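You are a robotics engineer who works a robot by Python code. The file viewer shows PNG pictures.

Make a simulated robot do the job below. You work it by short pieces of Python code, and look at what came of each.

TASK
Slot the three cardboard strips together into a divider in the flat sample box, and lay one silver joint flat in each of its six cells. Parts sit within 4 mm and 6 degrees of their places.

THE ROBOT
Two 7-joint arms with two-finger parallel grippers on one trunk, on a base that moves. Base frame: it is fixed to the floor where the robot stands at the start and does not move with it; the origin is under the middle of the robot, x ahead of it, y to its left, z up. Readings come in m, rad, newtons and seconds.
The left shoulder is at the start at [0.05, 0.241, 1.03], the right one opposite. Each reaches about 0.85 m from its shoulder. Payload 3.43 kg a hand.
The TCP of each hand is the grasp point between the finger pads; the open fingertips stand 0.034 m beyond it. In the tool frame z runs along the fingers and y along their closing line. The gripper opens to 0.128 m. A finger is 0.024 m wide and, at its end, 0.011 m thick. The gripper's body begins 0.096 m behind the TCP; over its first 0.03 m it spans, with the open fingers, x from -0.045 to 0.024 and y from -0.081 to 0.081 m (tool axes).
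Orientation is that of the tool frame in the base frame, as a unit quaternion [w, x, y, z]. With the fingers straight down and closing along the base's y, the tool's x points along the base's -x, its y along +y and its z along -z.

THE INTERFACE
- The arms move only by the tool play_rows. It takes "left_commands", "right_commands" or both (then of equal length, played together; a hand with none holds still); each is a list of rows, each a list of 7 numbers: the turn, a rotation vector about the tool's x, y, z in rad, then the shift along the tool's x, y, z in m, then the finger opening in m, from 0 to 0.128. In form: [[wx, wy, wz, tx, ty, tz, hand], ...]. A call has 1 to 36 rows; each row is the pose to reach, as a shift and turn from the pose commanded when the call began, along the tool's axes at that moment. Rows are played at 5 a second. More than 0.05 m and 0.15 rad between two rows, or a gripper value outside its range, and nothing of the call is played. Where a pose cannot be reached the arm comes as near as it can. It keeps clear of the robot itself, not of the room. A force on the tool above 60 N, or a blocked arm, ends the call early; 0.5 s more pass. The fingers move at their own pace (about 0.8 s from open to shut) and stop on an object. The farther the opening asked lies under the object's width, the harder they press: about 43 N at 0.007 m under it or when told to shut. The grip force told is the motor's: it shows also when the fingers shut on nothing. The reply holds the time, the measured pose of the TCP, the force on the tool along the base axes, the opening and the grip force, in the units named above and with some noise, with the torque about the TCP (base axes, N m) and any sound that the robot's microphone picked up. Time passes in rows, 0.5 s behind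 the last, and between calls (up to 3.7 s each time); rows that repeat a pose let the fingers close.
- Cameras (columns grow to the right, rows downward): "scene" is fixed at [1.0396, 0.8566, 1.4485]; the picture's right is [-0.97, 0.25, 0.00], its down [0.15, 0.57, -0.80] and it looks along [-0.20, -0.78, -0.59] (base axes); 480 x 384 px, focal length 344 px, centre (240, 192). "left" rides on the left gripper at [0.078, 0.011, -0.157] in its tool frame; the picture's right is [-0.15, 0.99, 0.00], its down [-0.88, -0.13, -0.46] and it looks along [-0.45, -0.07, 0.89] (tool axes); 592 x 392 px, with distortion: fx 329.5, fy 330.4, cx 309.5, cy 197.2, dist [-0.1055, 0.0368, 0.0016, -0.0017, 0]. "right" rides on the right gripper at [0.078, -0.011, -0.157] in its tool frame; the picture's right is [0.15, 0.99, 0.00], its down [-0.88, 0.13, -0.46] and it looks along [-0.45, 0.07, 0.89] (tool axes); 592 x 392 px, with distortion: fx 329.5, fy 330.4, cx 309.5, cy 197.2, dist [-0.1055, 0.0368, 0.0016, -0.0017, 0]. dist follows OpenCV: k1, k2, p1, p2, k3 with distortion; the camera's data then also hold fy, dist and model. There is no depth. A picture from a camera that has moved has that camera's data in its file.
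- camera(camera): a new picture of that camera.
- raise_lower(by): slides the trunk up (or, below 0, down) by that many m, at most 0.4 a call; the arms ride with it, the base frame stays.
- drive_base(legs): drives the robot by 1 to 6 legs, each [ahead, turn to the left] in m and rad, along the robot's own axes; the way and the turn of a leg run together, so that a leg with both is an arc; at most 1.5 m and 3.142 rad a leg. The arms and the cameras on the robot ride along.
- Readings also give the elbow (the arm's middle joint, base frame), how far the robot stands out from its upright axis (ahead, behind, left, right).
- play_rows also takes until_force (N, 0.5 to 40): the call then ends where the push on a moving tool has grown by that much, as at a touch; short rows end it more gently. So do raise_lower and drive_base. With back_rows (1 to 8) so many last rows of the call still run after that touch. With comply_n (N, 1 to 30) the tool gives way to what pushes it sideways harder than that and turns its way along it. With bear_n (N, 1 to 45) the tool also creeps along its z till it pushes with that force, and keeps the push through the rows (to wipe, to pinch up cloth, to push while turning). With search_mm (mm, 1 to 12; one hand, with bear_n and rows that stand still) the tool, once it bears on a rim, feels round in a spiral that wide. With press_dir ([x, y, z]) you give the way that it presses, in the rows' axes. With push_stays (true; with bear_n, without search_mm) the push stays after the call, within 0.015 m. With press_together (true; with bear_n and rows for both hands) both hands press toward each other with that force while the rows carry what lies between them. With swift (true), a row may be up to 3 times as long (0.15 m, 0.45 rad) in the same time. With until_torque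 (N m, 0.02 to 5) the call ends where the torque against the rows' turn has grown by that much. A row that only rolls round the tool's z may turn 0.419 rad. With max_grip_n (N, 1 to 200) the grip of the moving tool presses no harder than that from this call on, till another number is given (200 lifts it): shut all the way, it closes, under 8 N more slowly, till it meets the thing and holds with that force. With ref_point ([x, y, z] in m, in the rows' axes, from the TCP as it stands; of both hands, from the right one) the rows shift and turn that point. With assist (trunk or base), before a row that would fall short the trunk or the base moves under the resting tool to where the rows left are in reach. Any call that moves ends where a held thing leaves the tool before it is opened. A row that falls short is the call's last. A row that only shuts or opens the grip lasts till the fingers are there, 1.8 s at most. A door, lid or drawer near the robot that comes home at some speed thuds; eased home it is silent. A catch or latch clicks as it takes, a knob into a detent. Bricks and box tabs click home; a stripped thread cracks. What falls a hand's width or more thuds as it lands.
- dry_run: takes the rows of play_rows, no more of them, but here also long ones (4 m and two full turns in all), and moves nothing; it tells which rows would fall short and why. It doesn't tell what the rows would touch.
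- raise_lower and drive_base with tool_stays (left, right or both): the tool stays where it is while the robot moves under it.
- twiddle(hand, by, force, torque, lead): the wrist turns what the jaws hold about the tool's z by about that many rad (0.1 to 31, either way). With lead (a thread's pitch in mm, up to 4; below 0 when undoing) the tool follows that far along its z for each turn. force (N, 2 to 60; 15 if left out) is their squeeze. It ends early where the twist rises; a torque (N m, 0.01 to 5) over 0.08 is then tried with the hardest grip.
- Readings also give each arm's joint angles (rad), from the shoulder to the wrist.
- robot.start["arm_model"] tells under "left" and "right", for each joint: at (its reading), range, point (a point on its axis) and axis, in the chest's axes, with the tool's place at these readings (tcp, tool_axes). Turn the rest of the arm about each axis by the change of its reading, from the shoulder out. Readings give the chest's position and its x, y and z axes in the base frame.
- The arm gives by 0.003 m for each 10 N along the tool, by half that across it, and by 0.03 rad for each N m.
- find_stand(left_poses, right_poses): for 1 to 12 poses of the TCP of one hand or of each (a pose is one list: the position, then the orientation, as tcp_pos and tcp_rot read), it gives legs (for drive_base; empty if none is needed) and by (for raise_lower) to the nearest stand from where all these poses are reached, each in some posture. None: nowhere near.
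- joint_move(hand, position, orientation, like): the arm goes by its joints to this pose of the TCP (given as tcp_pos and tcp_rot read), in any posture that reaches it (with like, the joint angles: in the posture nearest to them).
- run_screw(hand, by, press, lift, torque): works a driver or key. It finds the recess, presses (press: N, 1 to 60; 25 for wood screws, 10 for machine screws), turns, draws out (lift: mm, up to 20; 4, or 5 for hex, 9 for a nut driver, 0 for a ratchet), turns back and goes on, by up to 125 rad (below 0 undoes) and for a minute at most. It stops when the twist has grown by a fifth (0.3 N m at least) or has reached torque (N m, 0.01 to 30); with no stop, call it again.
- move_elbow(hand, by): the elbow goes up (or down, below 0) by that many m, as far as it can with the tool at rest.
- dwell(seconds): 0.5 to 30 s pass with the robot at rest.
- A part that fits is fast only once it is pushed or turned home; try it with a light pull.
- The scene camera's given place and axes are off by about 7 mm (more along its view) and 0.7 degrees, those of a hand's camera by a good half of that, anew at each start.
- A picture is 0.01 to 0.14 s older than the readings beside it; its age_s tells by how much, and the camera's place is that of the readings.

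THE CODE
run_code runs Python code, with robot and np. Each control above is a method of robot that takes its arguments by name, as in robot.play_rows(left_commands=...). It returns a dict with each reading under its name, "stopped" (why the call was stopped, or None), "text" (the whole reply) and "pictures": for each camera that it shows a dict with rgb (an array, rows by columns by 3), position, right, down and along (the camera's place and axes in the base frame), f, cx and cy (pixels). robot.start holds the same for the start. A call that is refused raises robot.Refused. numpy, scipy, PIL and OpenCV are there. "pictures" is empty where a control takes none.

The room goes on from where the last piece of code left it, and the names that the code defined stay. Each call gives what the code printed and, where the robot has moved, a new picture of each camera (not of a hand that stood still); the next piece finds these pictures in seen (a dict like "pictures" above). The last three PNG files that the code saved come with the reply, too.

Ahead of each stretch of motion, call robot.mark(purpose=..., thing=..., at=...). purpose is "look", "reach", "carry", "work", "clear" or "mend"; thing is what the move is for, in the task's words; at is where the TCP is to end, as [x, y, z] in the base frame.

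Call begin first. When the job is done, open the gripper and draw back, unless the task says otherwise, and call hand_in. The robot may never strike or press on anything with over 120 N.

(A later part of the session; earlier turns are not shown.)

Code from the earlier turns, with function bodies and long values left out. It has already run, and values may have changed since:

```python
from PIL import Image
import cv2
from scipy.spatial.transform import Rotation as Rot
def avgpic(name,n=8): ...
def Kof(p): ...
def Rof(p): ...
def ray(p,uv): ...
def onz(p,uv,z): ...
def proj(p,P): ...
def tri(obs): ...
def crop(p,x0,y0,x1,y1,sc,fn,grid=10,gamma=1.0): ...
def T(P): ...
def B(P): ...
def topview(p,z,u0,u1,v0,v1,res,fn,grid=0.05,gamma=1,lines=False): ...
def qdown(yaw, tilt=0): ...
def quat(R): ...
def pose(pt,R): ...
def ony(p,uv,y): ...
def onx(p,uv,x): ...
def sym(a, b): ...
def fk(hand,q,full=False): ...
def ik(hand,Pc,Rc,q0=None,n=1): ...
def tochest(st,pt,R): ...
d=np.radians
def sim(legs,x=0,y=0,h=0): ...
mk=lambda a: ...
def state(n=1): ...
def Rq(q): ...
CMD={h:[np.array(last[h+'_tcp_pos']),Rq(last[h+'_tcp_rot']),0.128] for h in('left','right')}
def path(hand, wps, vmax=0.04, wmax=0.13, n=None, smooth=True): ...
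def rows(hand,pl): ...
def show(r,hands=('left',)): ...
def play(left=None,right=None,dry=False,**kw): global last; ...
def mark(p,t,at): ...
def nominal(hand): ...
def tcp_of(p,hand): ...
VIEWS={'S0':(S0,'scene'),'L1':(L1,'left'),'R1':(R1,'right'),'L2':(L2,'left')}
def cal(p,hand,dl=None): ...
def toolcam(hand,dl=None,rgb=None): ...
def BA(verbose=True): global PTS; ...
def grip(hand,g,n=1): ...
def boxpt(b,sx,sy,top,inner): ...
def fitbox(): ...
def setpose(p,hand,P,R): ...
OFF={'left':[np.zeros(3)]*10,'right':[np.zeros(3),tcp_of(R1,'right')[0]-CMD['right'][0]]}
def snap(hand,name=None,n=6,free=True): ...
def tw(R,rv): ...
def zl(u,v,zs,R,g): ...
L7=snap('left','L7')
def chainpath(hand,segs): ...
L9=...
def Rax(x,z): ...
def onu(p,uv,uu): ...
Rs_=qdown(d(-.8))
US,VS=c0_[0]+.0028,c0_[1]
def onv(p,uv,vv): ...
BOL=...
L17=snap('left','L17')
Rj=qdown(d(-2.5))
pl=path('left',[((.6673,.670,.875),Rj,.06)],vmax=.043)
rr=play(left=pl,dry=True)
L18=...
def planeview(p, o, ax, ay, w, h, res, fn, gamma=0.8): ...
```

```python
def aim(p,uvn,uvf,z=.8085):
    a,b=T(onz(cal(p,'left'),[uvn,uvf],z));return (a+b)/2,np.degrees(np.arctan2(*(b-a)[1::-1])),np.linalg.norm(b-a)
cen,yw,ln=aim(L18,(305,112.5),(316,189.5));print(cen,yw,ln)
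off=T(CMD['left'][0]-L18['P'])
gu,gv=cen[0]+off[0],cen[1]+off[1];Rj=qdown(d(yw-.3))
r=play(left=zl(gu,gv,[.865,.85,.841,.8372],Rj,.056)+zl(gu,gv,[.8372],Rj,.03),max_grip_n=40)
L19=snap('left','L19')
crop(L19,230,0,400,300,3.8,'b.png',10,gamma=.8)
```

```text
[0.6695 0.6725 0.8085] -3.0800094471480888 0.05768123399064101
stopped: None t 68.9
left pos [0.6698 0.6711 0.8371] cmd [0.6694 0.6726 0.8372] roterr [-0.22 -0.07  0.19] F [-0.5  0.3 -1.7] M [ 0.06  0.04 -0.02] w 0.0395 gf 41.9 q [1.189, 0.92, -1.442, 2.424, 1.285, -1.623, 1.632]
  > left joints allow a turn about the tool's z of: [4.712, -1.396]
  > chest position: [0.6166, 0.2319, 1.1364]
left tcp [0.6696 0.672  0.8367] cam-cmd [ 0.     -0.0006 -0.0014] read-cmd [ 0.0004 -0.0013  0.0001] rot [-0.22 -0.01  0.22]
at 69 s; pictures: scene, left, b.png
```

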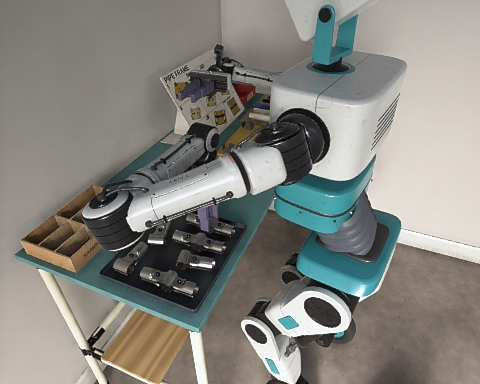

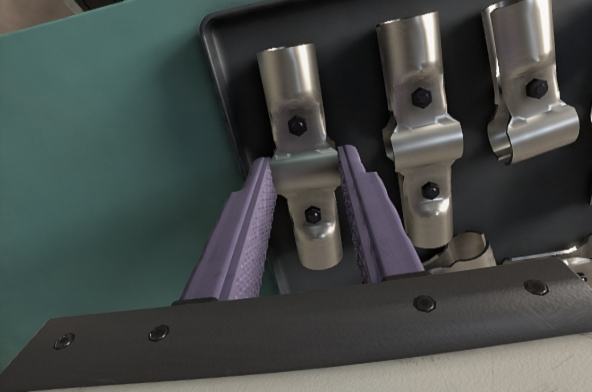

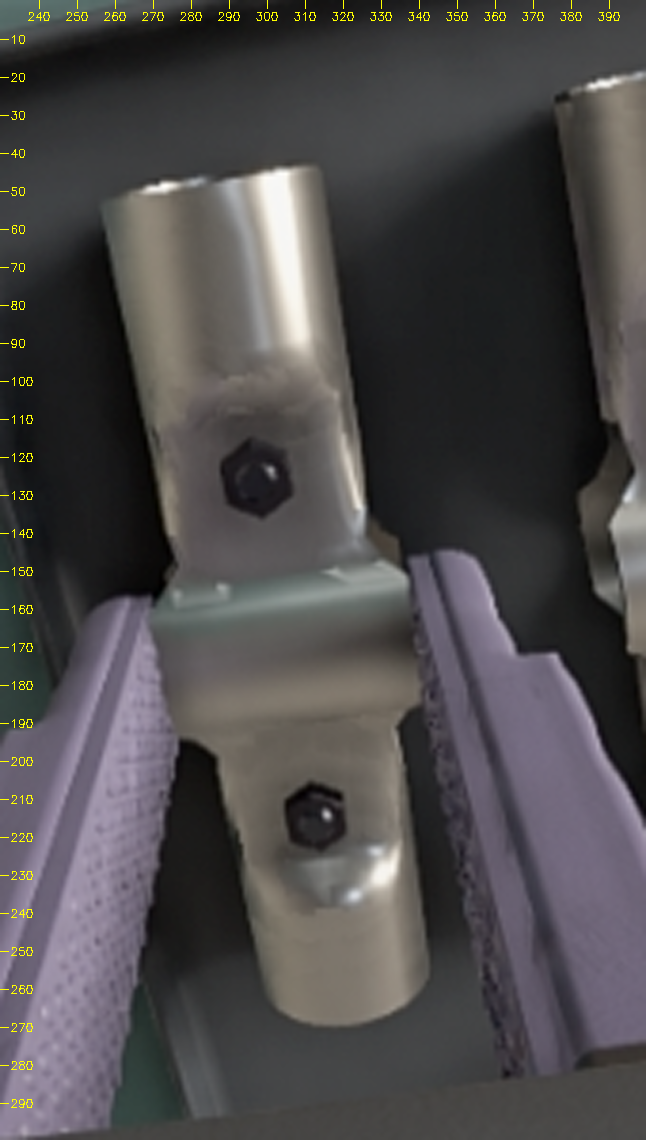

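```python
mark('carry','first long silver joint',(1.046,.748,.862))
r=play(left=[(B([gu+du,gv,z]),Rj,.03) for du,z in[(0,.843),(.002,.857),(.01,.875),(.02,.888)]])
L20=snap('left','L20')
Image.fromarray(np.hstack([crop(L19,240,30,380,290,4,'t.png',10,gamma=.8),crop(L20,240,30,380,290,4,'t.png',10,gamma=.8)])).save('t.png')
```

```text
stopped: None t 70.2
left pos [0.6891 0.6712 0.8878] cmd [0.6894 0.6726 0.888 ] roterr [-0.22 -0.07  0.19] F [ 0.2  0.6 -1.3] M [-0.02 -0.03  0.02] w 0.0395 gf 41.3 q [1.299, 0.913, -1.332, 2.388, 1.471, -1.702, 1.597]
  > left joints allow a turn about the tool's z of: [4.538, -1.396]
  > chest position: [0.6166, 0.232, 1.1364]
left tcp [0.6892 0.672  0.8874] cam-cmd [-0.0004 -0.001  -0.0019] read-cmd [-0.0002 -0.0012  0.    ] rot [-0.21 -0.08  0.17]
at 70 s; pictures: scene, left, t.png
```

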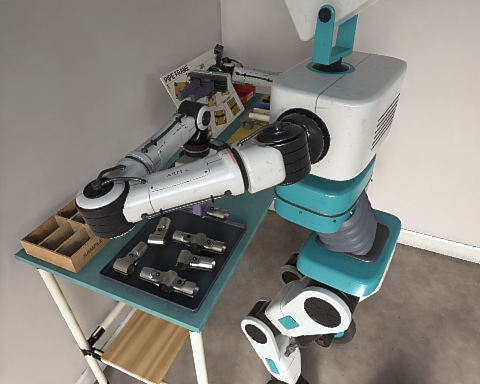

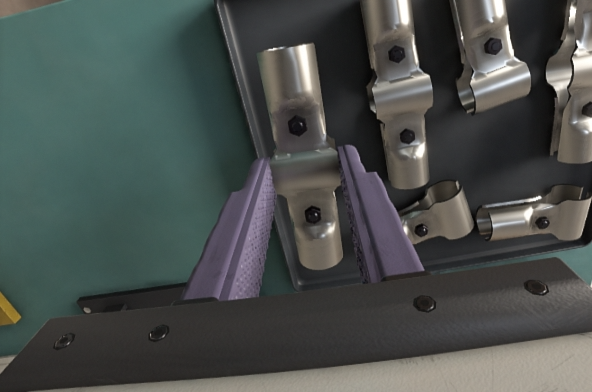

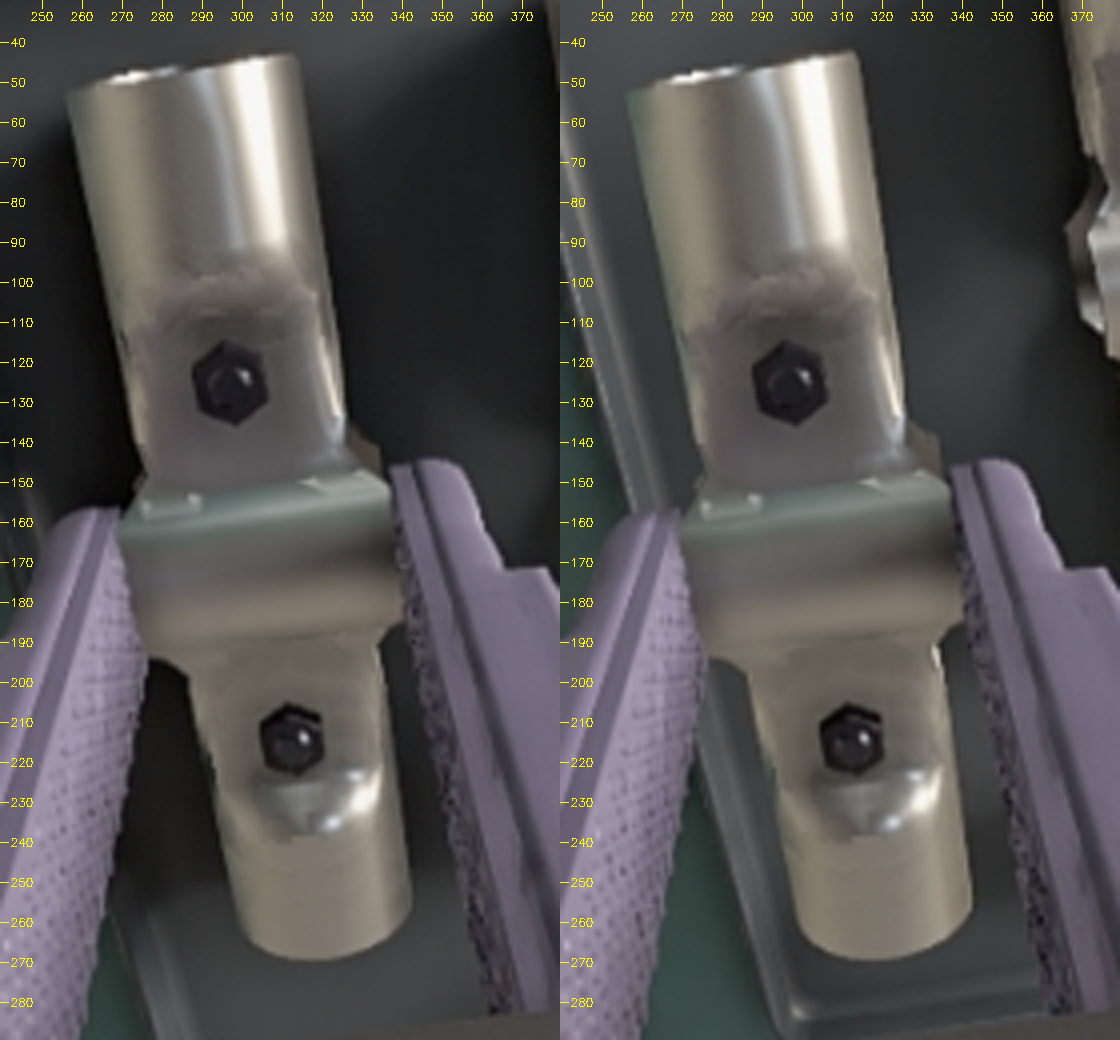

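```python
TCc=toolcam('left')
def intool(uvs,z):
    r=ray(TCc,uvs);return TCc['position']+r*((z-TCc['position'][2])/r[:,2])[:,None]
print(intool([(297,125.5),(312.5,214.5)],.8367-.8085))
Rfar=tw(qdown(d(-90.9)),[.15,-3,0])
pl=chainpath('left',[dict(w=[((.80,.70,.908),tw(qdown(d(-35)),[0,-1,0]),.03),((1.035,.747,.908),Rfar,.03),((1.0433,.7483,.893),Rfar,.03)],vmax=.04)])
rr=play(left=pl,dry=True)
if 'every row' in rr['text']:
    r=play(left=pl)
    L21=snap('left','L21')
    topview(cal(L21,'left'),.826,.94,1.11,.65,.85,.00016,'a.png',grid=.01,gamma=.8)
```

```text
[[ 0.0291 -0.0003  0.0282]
 [-0.0288 -0.0001  0.0282]]
14 rows; every row is in reach
stopped: None t 73.5
left pos [1.042  0.7508 0.8926] cmd [1.0433 0.7483 0.893 ] roterr [-0.07  0.13  0.21] F [ 0.3  0.6 -1.6] M [ 0.01 -0.01  0.02] w 0.0395 gf 41.4 q [1.487, 0.522, -1.374, 0.768, 1.386, -1.58, -1.145]
  > left joints allow a turn about the tool's z of: [1.745, -4.189]
  > chest position: [0.6153, 0.2318, 1.1345]
left tcp [1.0429 0.7498 0.8926] cam-cmd [-0.0001  0.0031 -0.0012] read-cmd [-0.0011  0.0021 -0.0003] rot [-0.09  0.11  0.28]
at 74 s; pictures: scene, right, left, a.png
```

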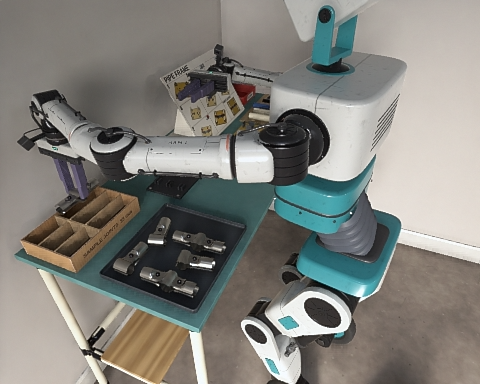

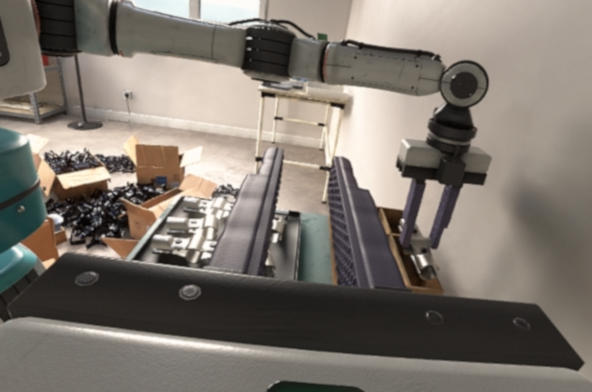

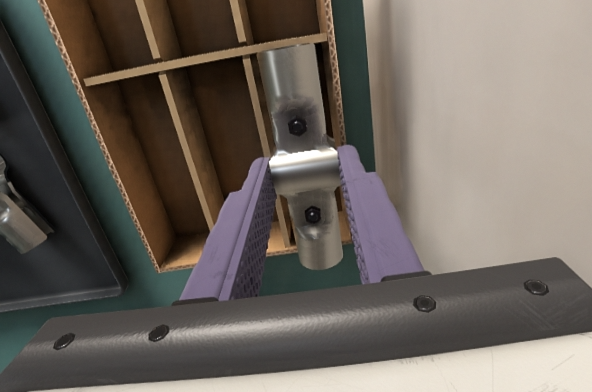

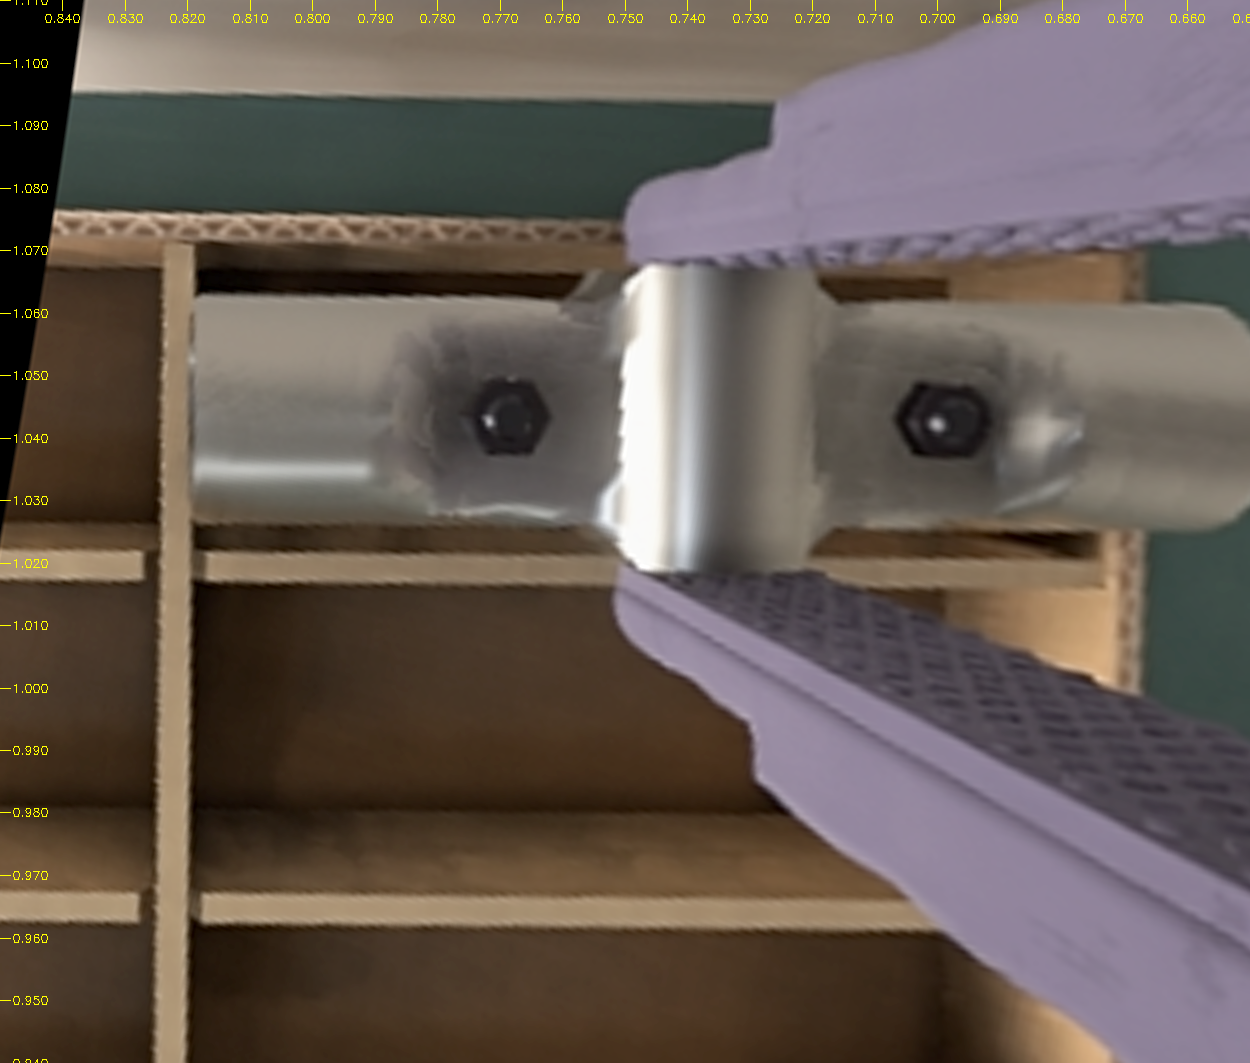

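```python
def lower(du,dv,R,zend=.8625):
    c=T(CMD['left'][0]);u_,v_=c[0]+du,c[1]+dv
    r=play(left=zl(u_,v_,[c[2]-.003,.886,.881,.876,.871,.867,.8645,zend],R,.03),until_force=3)
    return r,u_,v_
r,pu,pv=lower(.0009,-.0046,Rfar)
L22=snap('left','L22',free=r['stopped'] is None)
topview(cal(L22,'left'),.826,.98,1.11,.65,.85,.00016,'a.png',grid=.01,gamma=.8)
R7=avgpic('right',6);crop(R7,365,190,465,300,9,'b.png',10)
```

```text
stopped: None t 75.5
left pos [1.046  0.7441 0.8635] cmd [1.0441 0.7442 0.8625] roterr [-0.28  0.23  0.3 ] F [-1.2  0.5  0.3] M [-0.01  0.09 -0.02] w 0.0395 gf 41.8 q [1.44, 0.492, -1.37, 0.728, 1.37, -1.532, -1.154]
  > left joints allow a turn about the tool's z of: [1.745, -4.189]
  > chest position: [0.6153, 0.2318, 1.1346]
left tcp [1.0447 0.7443 0.8629] cam-cmd [0.0004 0.0006 0.0007] read-cmd [ 0.0017 -0.0001  0.0009] rot [-0.18  0.22  0.33]
at 76 s; pictures: scene, right, left, a.png, b.png
```

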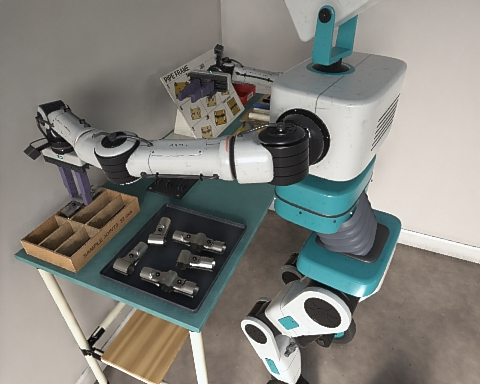

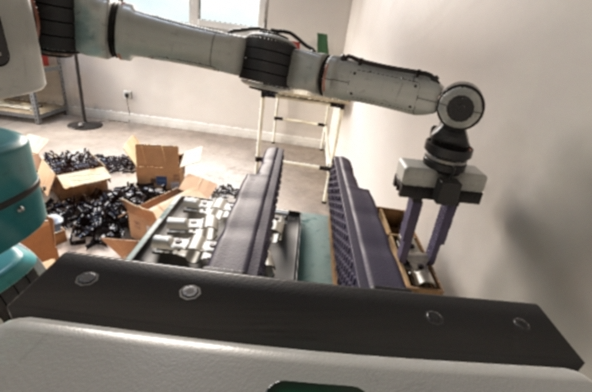

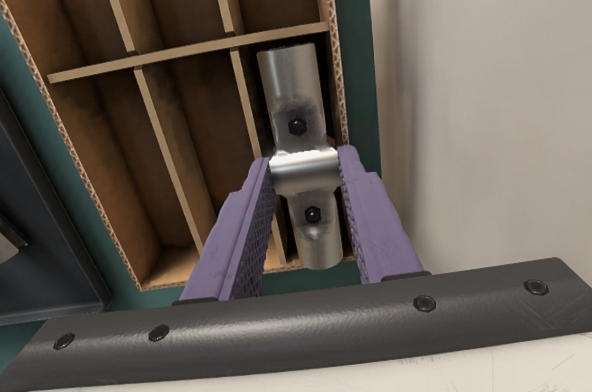

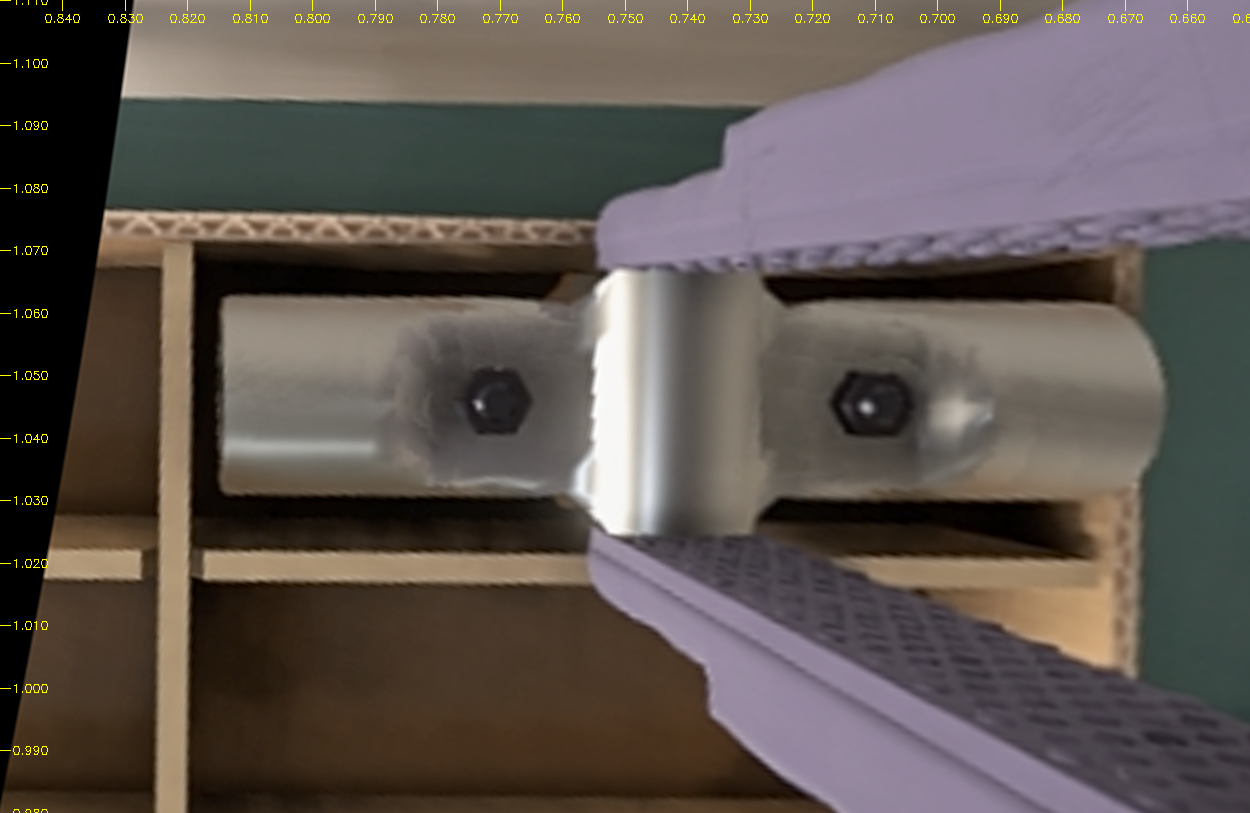

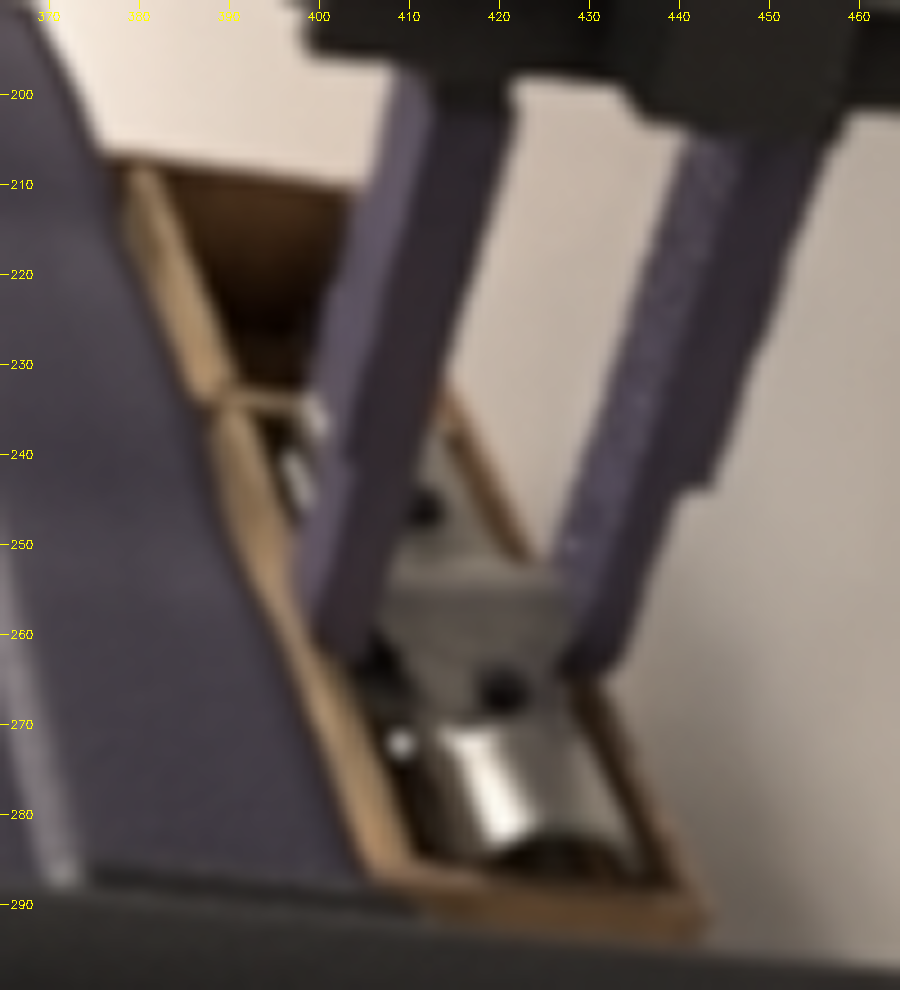

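```python
mark('clear','first long silver joint',(pu,pv,.89))
c=T(CMD['left'][0])
r=play(left=zl(c[0],c[1],[c[2]+.0015],Rfar,.03)+zl(c[0],c[1],[c[2]+.0015],Rfar,.047)+zl(c[0],c[1],[.875,.89],Rfar,.047))
L23=snap('left','L23')
topview(cal(L23,'left'),.826,.89,1.09,.65,.85,.00018,'a.png',grid=.01,gamma=.8)
```

```text
stopped: None t 77.1
left pos [1.0441 0.7423 0.8918] cmd [1.0443 0.7442 0.89  ] roterr [-0.08 -0.13  0.31] F [ 0.6 -0.3 -0.2] M [-0.01 -0.01  0.02] w 0.0473 gf 0.0 q [1.48, 0.499, -1.356, 0.75, 1.367, -1.58, -1.141]
  > left joints allow a turn about the tool's z of: [1.745, -4.189]
  > chest position: [0.6152, 0.2317, 1.1345]
left tcp [1.0445 0.7435 0.8906] cam-cmd [ 0.0012 -0.0007  0.0005] read-cmd [-0.0002 -0.0018  0.0017] rot [-0.08 -0.13  0.29]
at 77 s; pictures: scene, right, left, a.png
```

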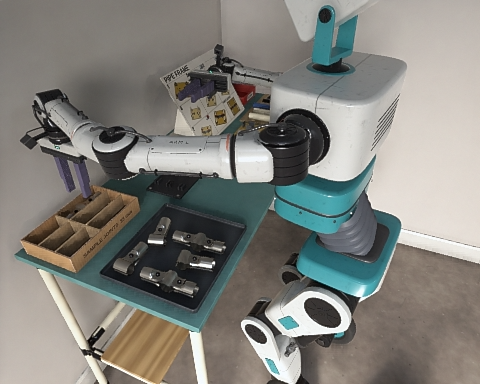

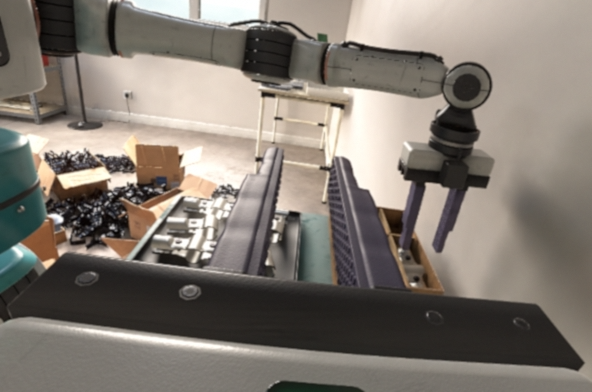

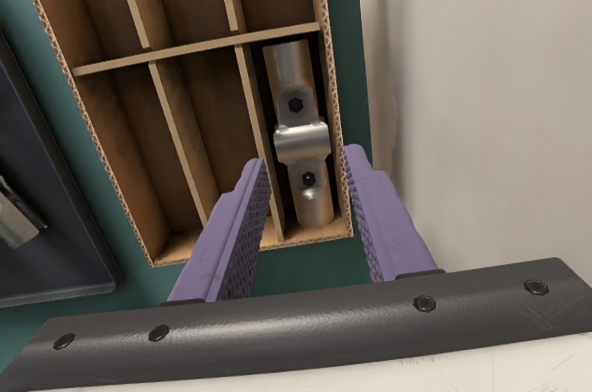

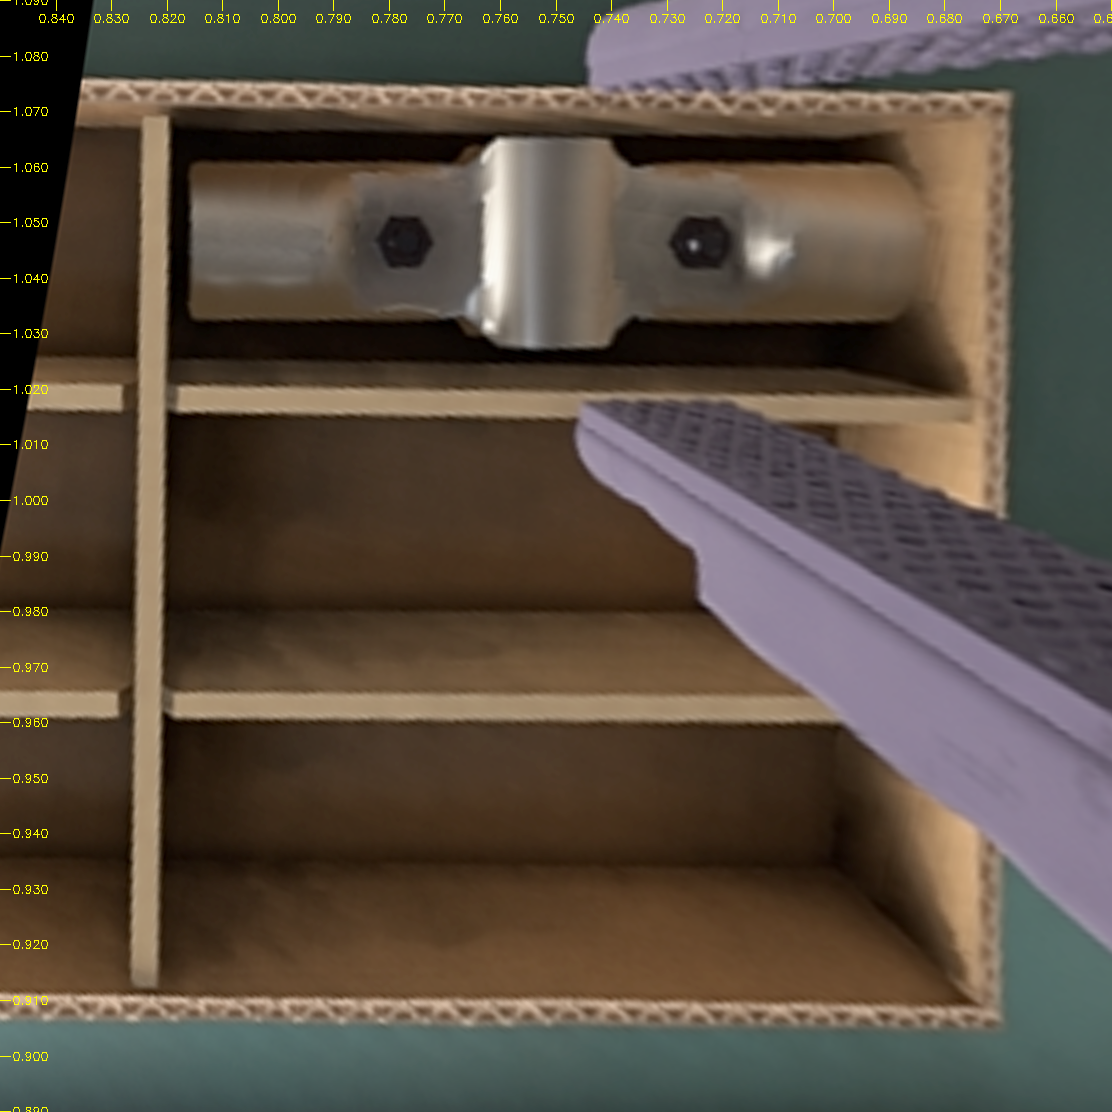

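```python
def findbolt(p,P,rad=14):
    # dark hex head near projected point
    uv=proj(cal(p,'left'),B(P))[0];im=p['rgb'].astype(float)
    dist=np.linalg.norm(B(P)-p['position']);rp=.0056*329.5/dist
    g=im.mean(2);sc=4
    x0,y0=int(uv[0])-30,int(uv[1])-30
    sub=cv2.resize(cv2.getRectSubPix(g.astype(np.float32),(61,61),(x0+30,y0+30)),None,fx=sc,fy=sc,interpolation=cv2.INTER_LINEAR)
    sub=np.log(np.clip(sub,20,85))
    n=int(rp*1.45*sc);Y,X=np.mgrid[-n:n+1,-n:n+1];Rr_=np.hypot(X,Y)/sc
    k=((Rr_>rp*1.05)&(Rr_<rp*1.4))*1.;k/=k.sum();k2=(Rr_<rp*.95)*1.;k-=k2/k2.sum()
    f=cv2.filter2D(sub,-1,k);Y,X=np.mgrid[:f.shape[0],:f.shape[1]];f[np.hypot(X/sc-30,Y/sc-30)>rad]=-9
    j,i=np.unravel_index(f.argmax(),f.shape);return (x0+(i+.5)/sc-.5,y0+(j+.5)/sc-.5)
for p in(L18,L19):
    a,b=findbolt(p,(.638,.743,.8085)),findbolt(p,(.696,.745,.8085));print(a,b,aim(p,a,b))
Rj=qdown(d(1.8))
mark('reach','second long silver joint',(.668,.744,.837))
pl=path('left',[((.72,.744,.885),Rj,.058),((.670,.7435,.862),Rj,.058)],vmax=.043,wmax=.135)
rr=play(left=pl,dry=True)
if 'every row' in rr['text']:
    r=play(left=pl)
    L24=snap('left','L24')
    a,b=findbolt(L24,(.638,.743,.8085)),findbolt(L24,(.696,.745,.8085));cen,yw,ln=aim(L24,a,b);print(a,b,cen,yw,ln)
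```

```text
(np.float64(408.125), np.float64(90.625)) (np.float64(415.625), np.float64(169.875)) (array([0.6674, 0.7444, 0.8085]), np.float64(1.8458091060560655), np.float64(0.05758011012577361))
(np.float64(420.875), np.float64(97.625)) (np.float64(429.625), np.float64(190.125)) (array([0.6674, 0.7439, 0.8085]), np.float64(1.9006113313283075), np.float64(0.05768549096736609))
15 rows; every row is in reach
stopped: None t 80.6
left pos [0.6703 0.7439 0.863 ] cmd [0.67   0.7435 0.862 ] roterr [-0.15  0.07  0.34] F [ 0.8 -0.8 -0.1] M [-0.03 -0.01 -0.05] w 0.0574 gf 0.1 q [1.201, 1.241, -1.342, 2.515, 1.403, -1.592, 1.499]
  > left joints allow a turn about the tool's z of: [0.0, 0.0]
  > chest position: [0.6153, 0.2318, 1.1342]
left tcp [0.6702 0.7437 0.8621] cam-cmd [ 0.0006  0.0003 -0.0006] read-cmd [0.0002 0.0003 0.001 ] rot [-0.09  0.13  0.31]
(np.float64(298.125), np.float64(109.875)) (np.float64(311.875), np.float64(191.875)) [0.6666 0.7436 0.8085] 2.1528599661805186 0.05766728167334619
at 81 s; pictures: scene, left
```

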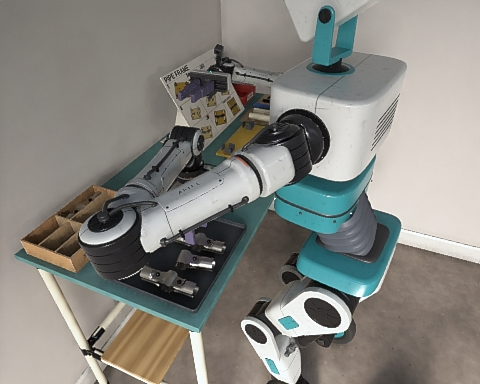

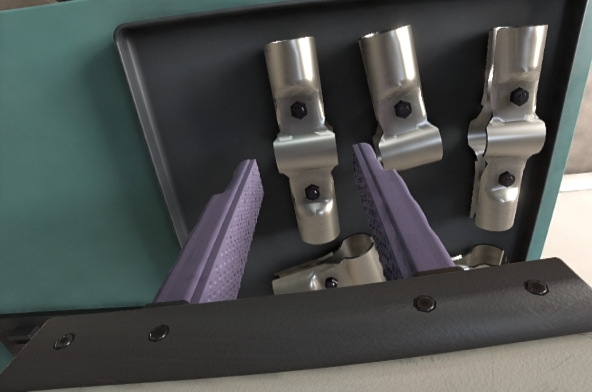

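```python
def pick(p,cen,yw,z=.8372,g=.054):
    off=T(CMD['left'][0]-p['P']);ry=np.degrees(T(Rot.from_matrix(p['R']@CMD['left'][1].T).as_rotvec()))[2]
    gu,gv=cen[0]+off[0],cen[1]+off[1];Rj=qdown(d(yw-ry));z0=T(CMD['left'][0])[2]
    pl=zl(gu,gv,[z0-.4*(z0-z),z0-.82*(z0-z),z],Rj,g)+zl(gu,gv,[z],Rj,.03)
    assert 'every row' in play(left=pl,dry=True)['text']
    r=play(left=pl)
    assert r['stopped'] is None and .037<r['left_grip_width']<.042
    return gu,gv,Rj
gu,gv,Rj=pick(L24,cen,yw)
L25=snap('left','L25')
a,b=findbolt(L25,(.638,.743,.8085)),findbolt(L25,(.696,.745,.8085));print(a,b,intool([a,b],.0282))
Rmid=tw(qdown(d(-91.1)),[.1,0,0])
mark('carry','second long silver joint',(.991,.746,.863))
pl=chainpath('left',[[(B([gu+du,gv,z]),Rj,.03) for du,z in[(0.0005,.843),(.004,.857),(.009,.874),(.02,.888)]],dict(w=[((.79,.745,.908),qdown(d(-33)),.03),((.983,.746,.908),Rmid,.03),((.991,.746,.893),Rmid,.03)],vmax=.04,wmax=.135)])
if 'every row' in play(left=pl,dry=True)['text']:
    r=play(left=pl)
    L26=snap('left','L26')
    topview(cal(L26,'left'),.826,.90,1.09,.65,.85,.00017,'a.png',grid=.01,gamma=.8)
```

```text
4 rows; left hand would fall short: row 1 (row 1: joint 4 at its end (1 is at the shoulder); short by 0.011 m and 0.0 rad; another posture of the arm reaches the last pose; with assist the robot looks for a place from which the rows are in reach)
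Traceback (most recent call last):
  File "code49", line 10, in <module>
    gu,gv,Rj=pick(L24,cen,yw)
             ~~~~^^^^^^^^^^^^
  File "code49", line 6, in pick
    assert 'every row' in play(left=pl,dry=True)['text']
           ^^^^^^^^^^^^^^^^^^^^^^^^^^^^^^^^^^^^^^^^^^^^^
AssertionError
at 81 s; pictures: scene
```

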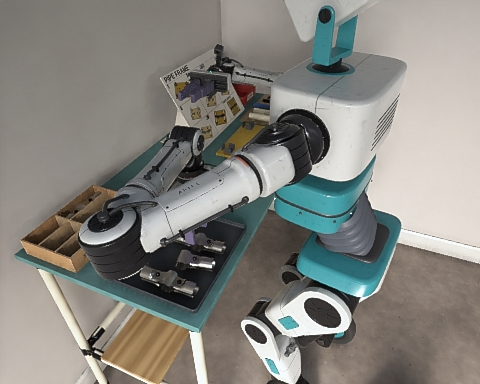

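```python
def pickrows(p,cen,yw,tilt=0,z=.8372,g=.054):
    off=T(CMD['left'][0]-p['P']);ry=np.degrees(T(Rot.from_matrix(p['R']@CMD['left'][1].T).as_rotvec()))[2]
    Rj=qdown(d(yw-ry),d(tilt));sh=-.03*T(Rj[:,2])
    gu,gv=cen[0]+off[0]+sh[0],cen[1]+off[1]+sh[1];z0=T(CMD['left'][0])[2]
    return zl(gu,gv,[z0-.3*(z0-z),z0-.78*(z0-z),z],Rj,g)+zl(gu,gv,[z],Rj,.03),gu,gv,Rj
for t in(-2,-3,-4,-6):
    print(t);play(left=pickrows(L24,cen,yw,t)[0],dry=True)
```

```text
-2
4 rows; every row is in reach
-3
4 rows; every row is in reach
-4
4 rows; every row is in reach
-6
4 rows; every row is in reach
at 81 s; pictures: scene
```

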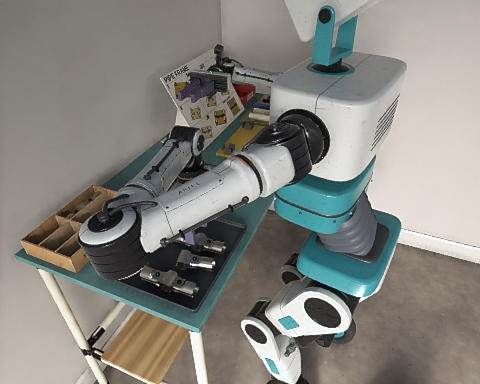

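```python
def pick(p,cen,yw,tilt=0,**k):
    pl,gu,gv,Rj=pickrows(p,cen,yw,tilt,**k)
    assert 'every row' in play(left=pl,dry=True)['text']
    r=play(left=pl)
    assert r['stopped'] is None and .037<r['left_grip_width']<.042
    return gu,gv,Rj
gu,gv,Rj=pick(L24,cen,yw,-3)
L25=snap('left','L25')
a,b=findbolt(L25,(.638,.743,.8085)),findbolt(L25,(.696,.745,.8085));c2,y2,l2=aim(L25,a,b);print(a,b,c2,y2,l2)
HELD=L25['R'].T@(B(c2-[0,0,.0133])-L25['P']);print('held',HELD)
Rmid=tw(qdown(d(-91.1),d(-3)),[.1,0,0])
mark('carry','second long silver joint',(.991,.744,.863))
pl=chainpath('left',[[(B([gu+du,gv,z]),Rj,.03) for du,z in[(0.0005,.843),(.003,.857),(.009,.874),(.02,.888)]],dict(w=[((.79,.745,.908),qdown(d(-33),d(-3)),.03),((.983,.744,.908),Rmid,.03),((.991,.744,.893),Rmid,.03)],vmax=.04,wmax=.135)])
if 'every row' in play(left=pl,dry=True)['text']:
    r=play(left=pl)
    L26=snap('left','L26');print('joint centre',T(L26['P']+L26['R']@HELD))
    topview(cal(L26,'left'),.826,.90,1.09,.65,.85,.00017,'a.png',grid=.01,gamma=.8)
```

```text
4 rows; every row is in reach
stopped: None t 82.3
left pos [0.6677 0.742  0.8368] cmd [0.668  0.7436 0.8372] roterr [ 0.09 -0.21  0.3 ] F [-0.1  0.3 -0.8] M [ 0.02  0.   -0.01] w 0.0393 gf 39.0 q [1.138, 1.222, -1.382, 2.468, 1.356, -1.552, 1.477]
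  > left joints allow a turn about the tool's z of: [4.363, -1.571]
  > chest position: [0.6153, 0.2317, 1.1342]
left tcp [0.6678 0.743  0.8371] cam-cmd [-0.0003 -0.001  -0.0002] read-cmd [-0.0003 -0.0014 -0.0004] rot [ 0.07 -0.16  0.35]
(np.float64(297.375), np.float64(127.875)) (np.float64(312.875), np.float64(217.875)) [0.6681 0.7427 0.8085] 2.4338510030329035 0.058020759190400506
held [-0.0023 -0.0003  0.0418]
18 rows; every row is in reach
stopped: None t 86.4
left pos [0.9911 0.746  0.8938] cmd [0.991 0.744 0.893] roterr [-0.18 -0.28  0.14] F [-0.9 -0.1 -1.3] M [-0.02 -0.01 -0.03] w 0.0393 gf 38.6 q [1.45, 0.648, -1.356, 1.103, 1.375, -1.681, -0.948]
  > left joints allow a turn about the tool's z of: [1.92, -4.014]
  > chest position: [0.6154, 0.2316, 1.1347]
left tcp [0.991  0.7448 0.893 ] cam-cmd [-0.0001  0.0012 -0.0007] read-cmd [0.0001 0.0019 0.0008] rot [-0.1  -0.22  0.11]
joint centre [0.9909 0.7446 0.8512]
at 86 s; pictures: scene, right, left, a.png
```

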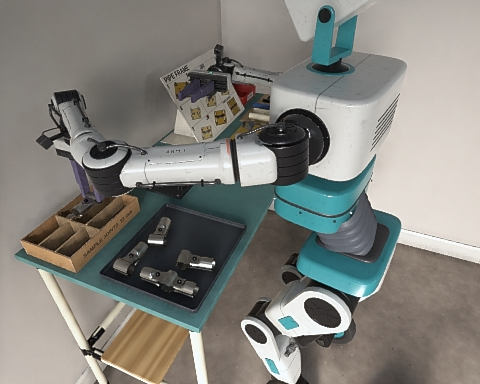

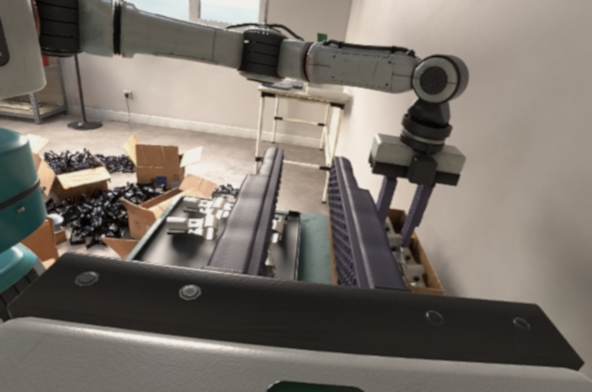

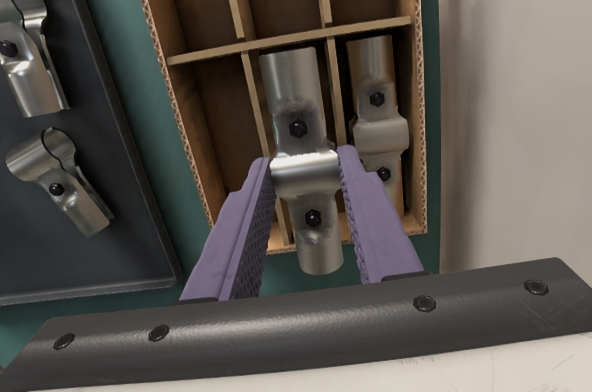

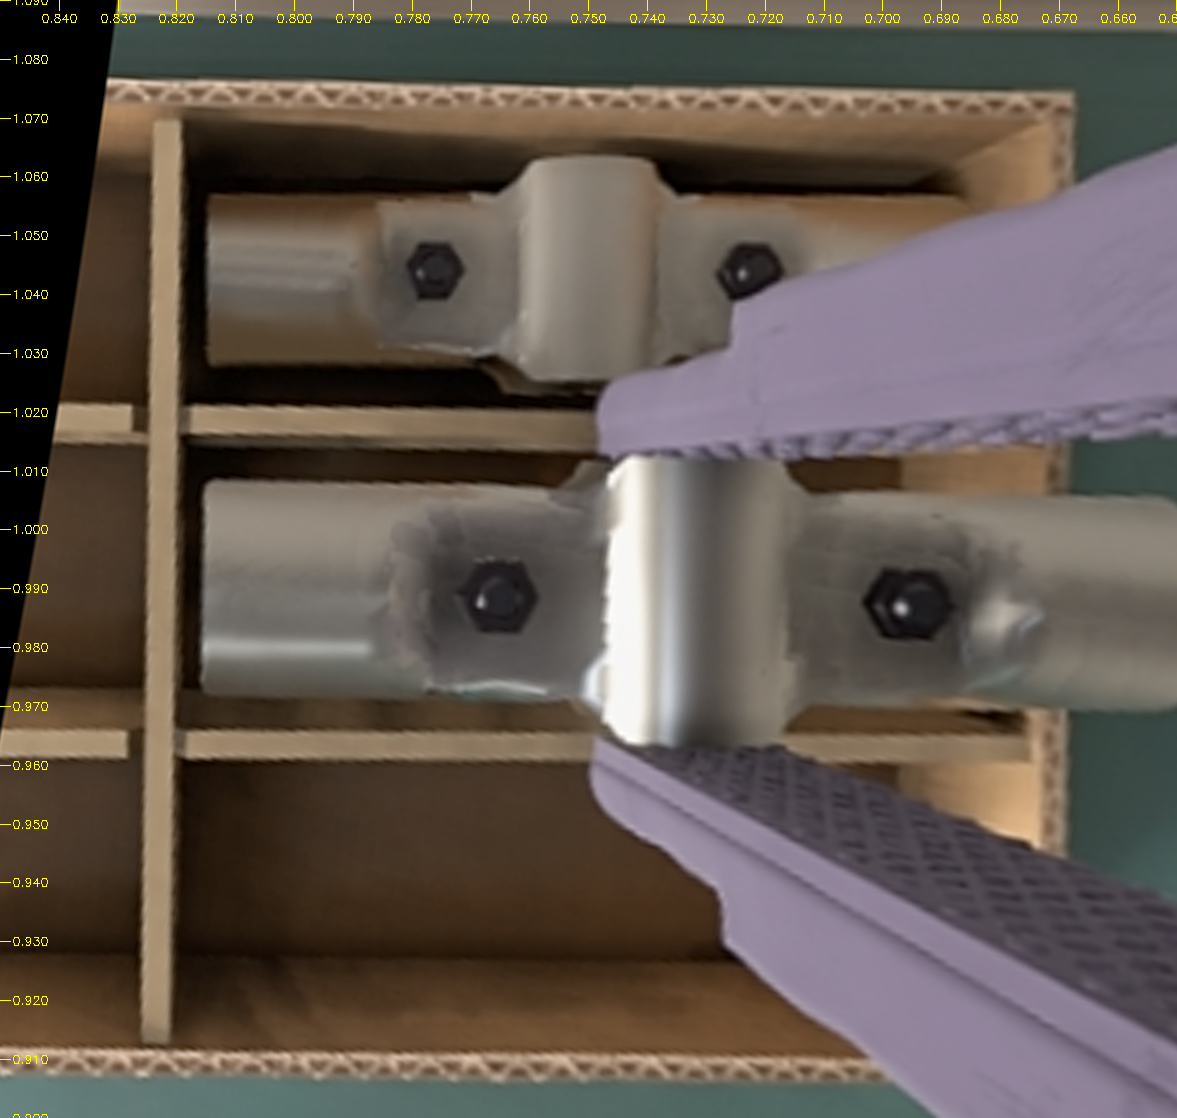

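```python
def letgo(name,R,up=0.):
    c=T(CMD['left'][0]);mark('clear',name,(c[0],c[1],.89))
    pre=zl(c[0],c[1],[c[2]+up],R,.03) if up else []
    return play(left=pre+zl(c[0],c[1],[c[2]+up],R,.047)+zl(c[0],c[1],[.876,.89],R,.047))
r,pu,pv=lower(-.0006,.0008,Rmid,.8635)
L27=snap('left','L27',free=r['stopped'] is None)
topview(cal(L27,'left'),.826,.93,1.06,.65,.85,.00018,'a.png',grid=.01,gamma=.8)
if r['stopped'] is None and r['left_wrist_force'][2]<-.2 and np.abs(r['left_moment']).max()<.07:
    r=letgo('second long silver joint',Rmid)
    L28=snap('left','L28')
    topview(cal(L28,'left'),.826,.89,1.09,.65,.85,.00018,'b.png',grid=.01,gamma=.8)
```

```text
stopped: None t 88.4
left pos [0.9904 0.745  0.8643] cmd [0.9904 0.7449 0.8635] roterr [-0.13 -0.18  0.25] F [-0.5 -0.4 -1. ] M [-0.03  0.02  0.01] w 0.0393 gf 39.0 q [1.398, 0.642, -1.36, 1.096, 1.354, -1.63, -0.949]
  > left joints allow a turn about the tool's z of: [1.92, -4.014]
  > chest position: [0.6155, 0.2317, 1.1346]
left tcp [0.9905 0.7451 0.8636] cam-cmd [ 0.0006  0.0006 -0.0003] read-cmd [-0.0001  0.      0.0008] rot [-0.06 -0.18  0.29]
stopped: None t 89.9
left pos [0.9909 0.7454 0.8901] cmd [0.9904 0.745  0.89  ] roterr [-0.13 -0.18  0.25] F [-0.4  0.4  0.4] M [ 0.02  0.01 -0.02] w 0.0475 gf 0.1 q [1.459, 0.648, -1.386, 1.101, 1.395, -1.663, -0.944]
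  > left joints allow a turn about the tool's z of: [1.92, -4.014]
  > chest position: [0.6153, 0.2317, 1.134]
left tcp [0.9905 0.7452 0.8898] cam-cmd [ 0.0001  0.0004 -0.001 ] read-cmd [0.0004 0.0004 0.0001] rot [-0.06 -0.18  0.24]
at 90 s; pictures: scene, right, left, a.png, b.png
```

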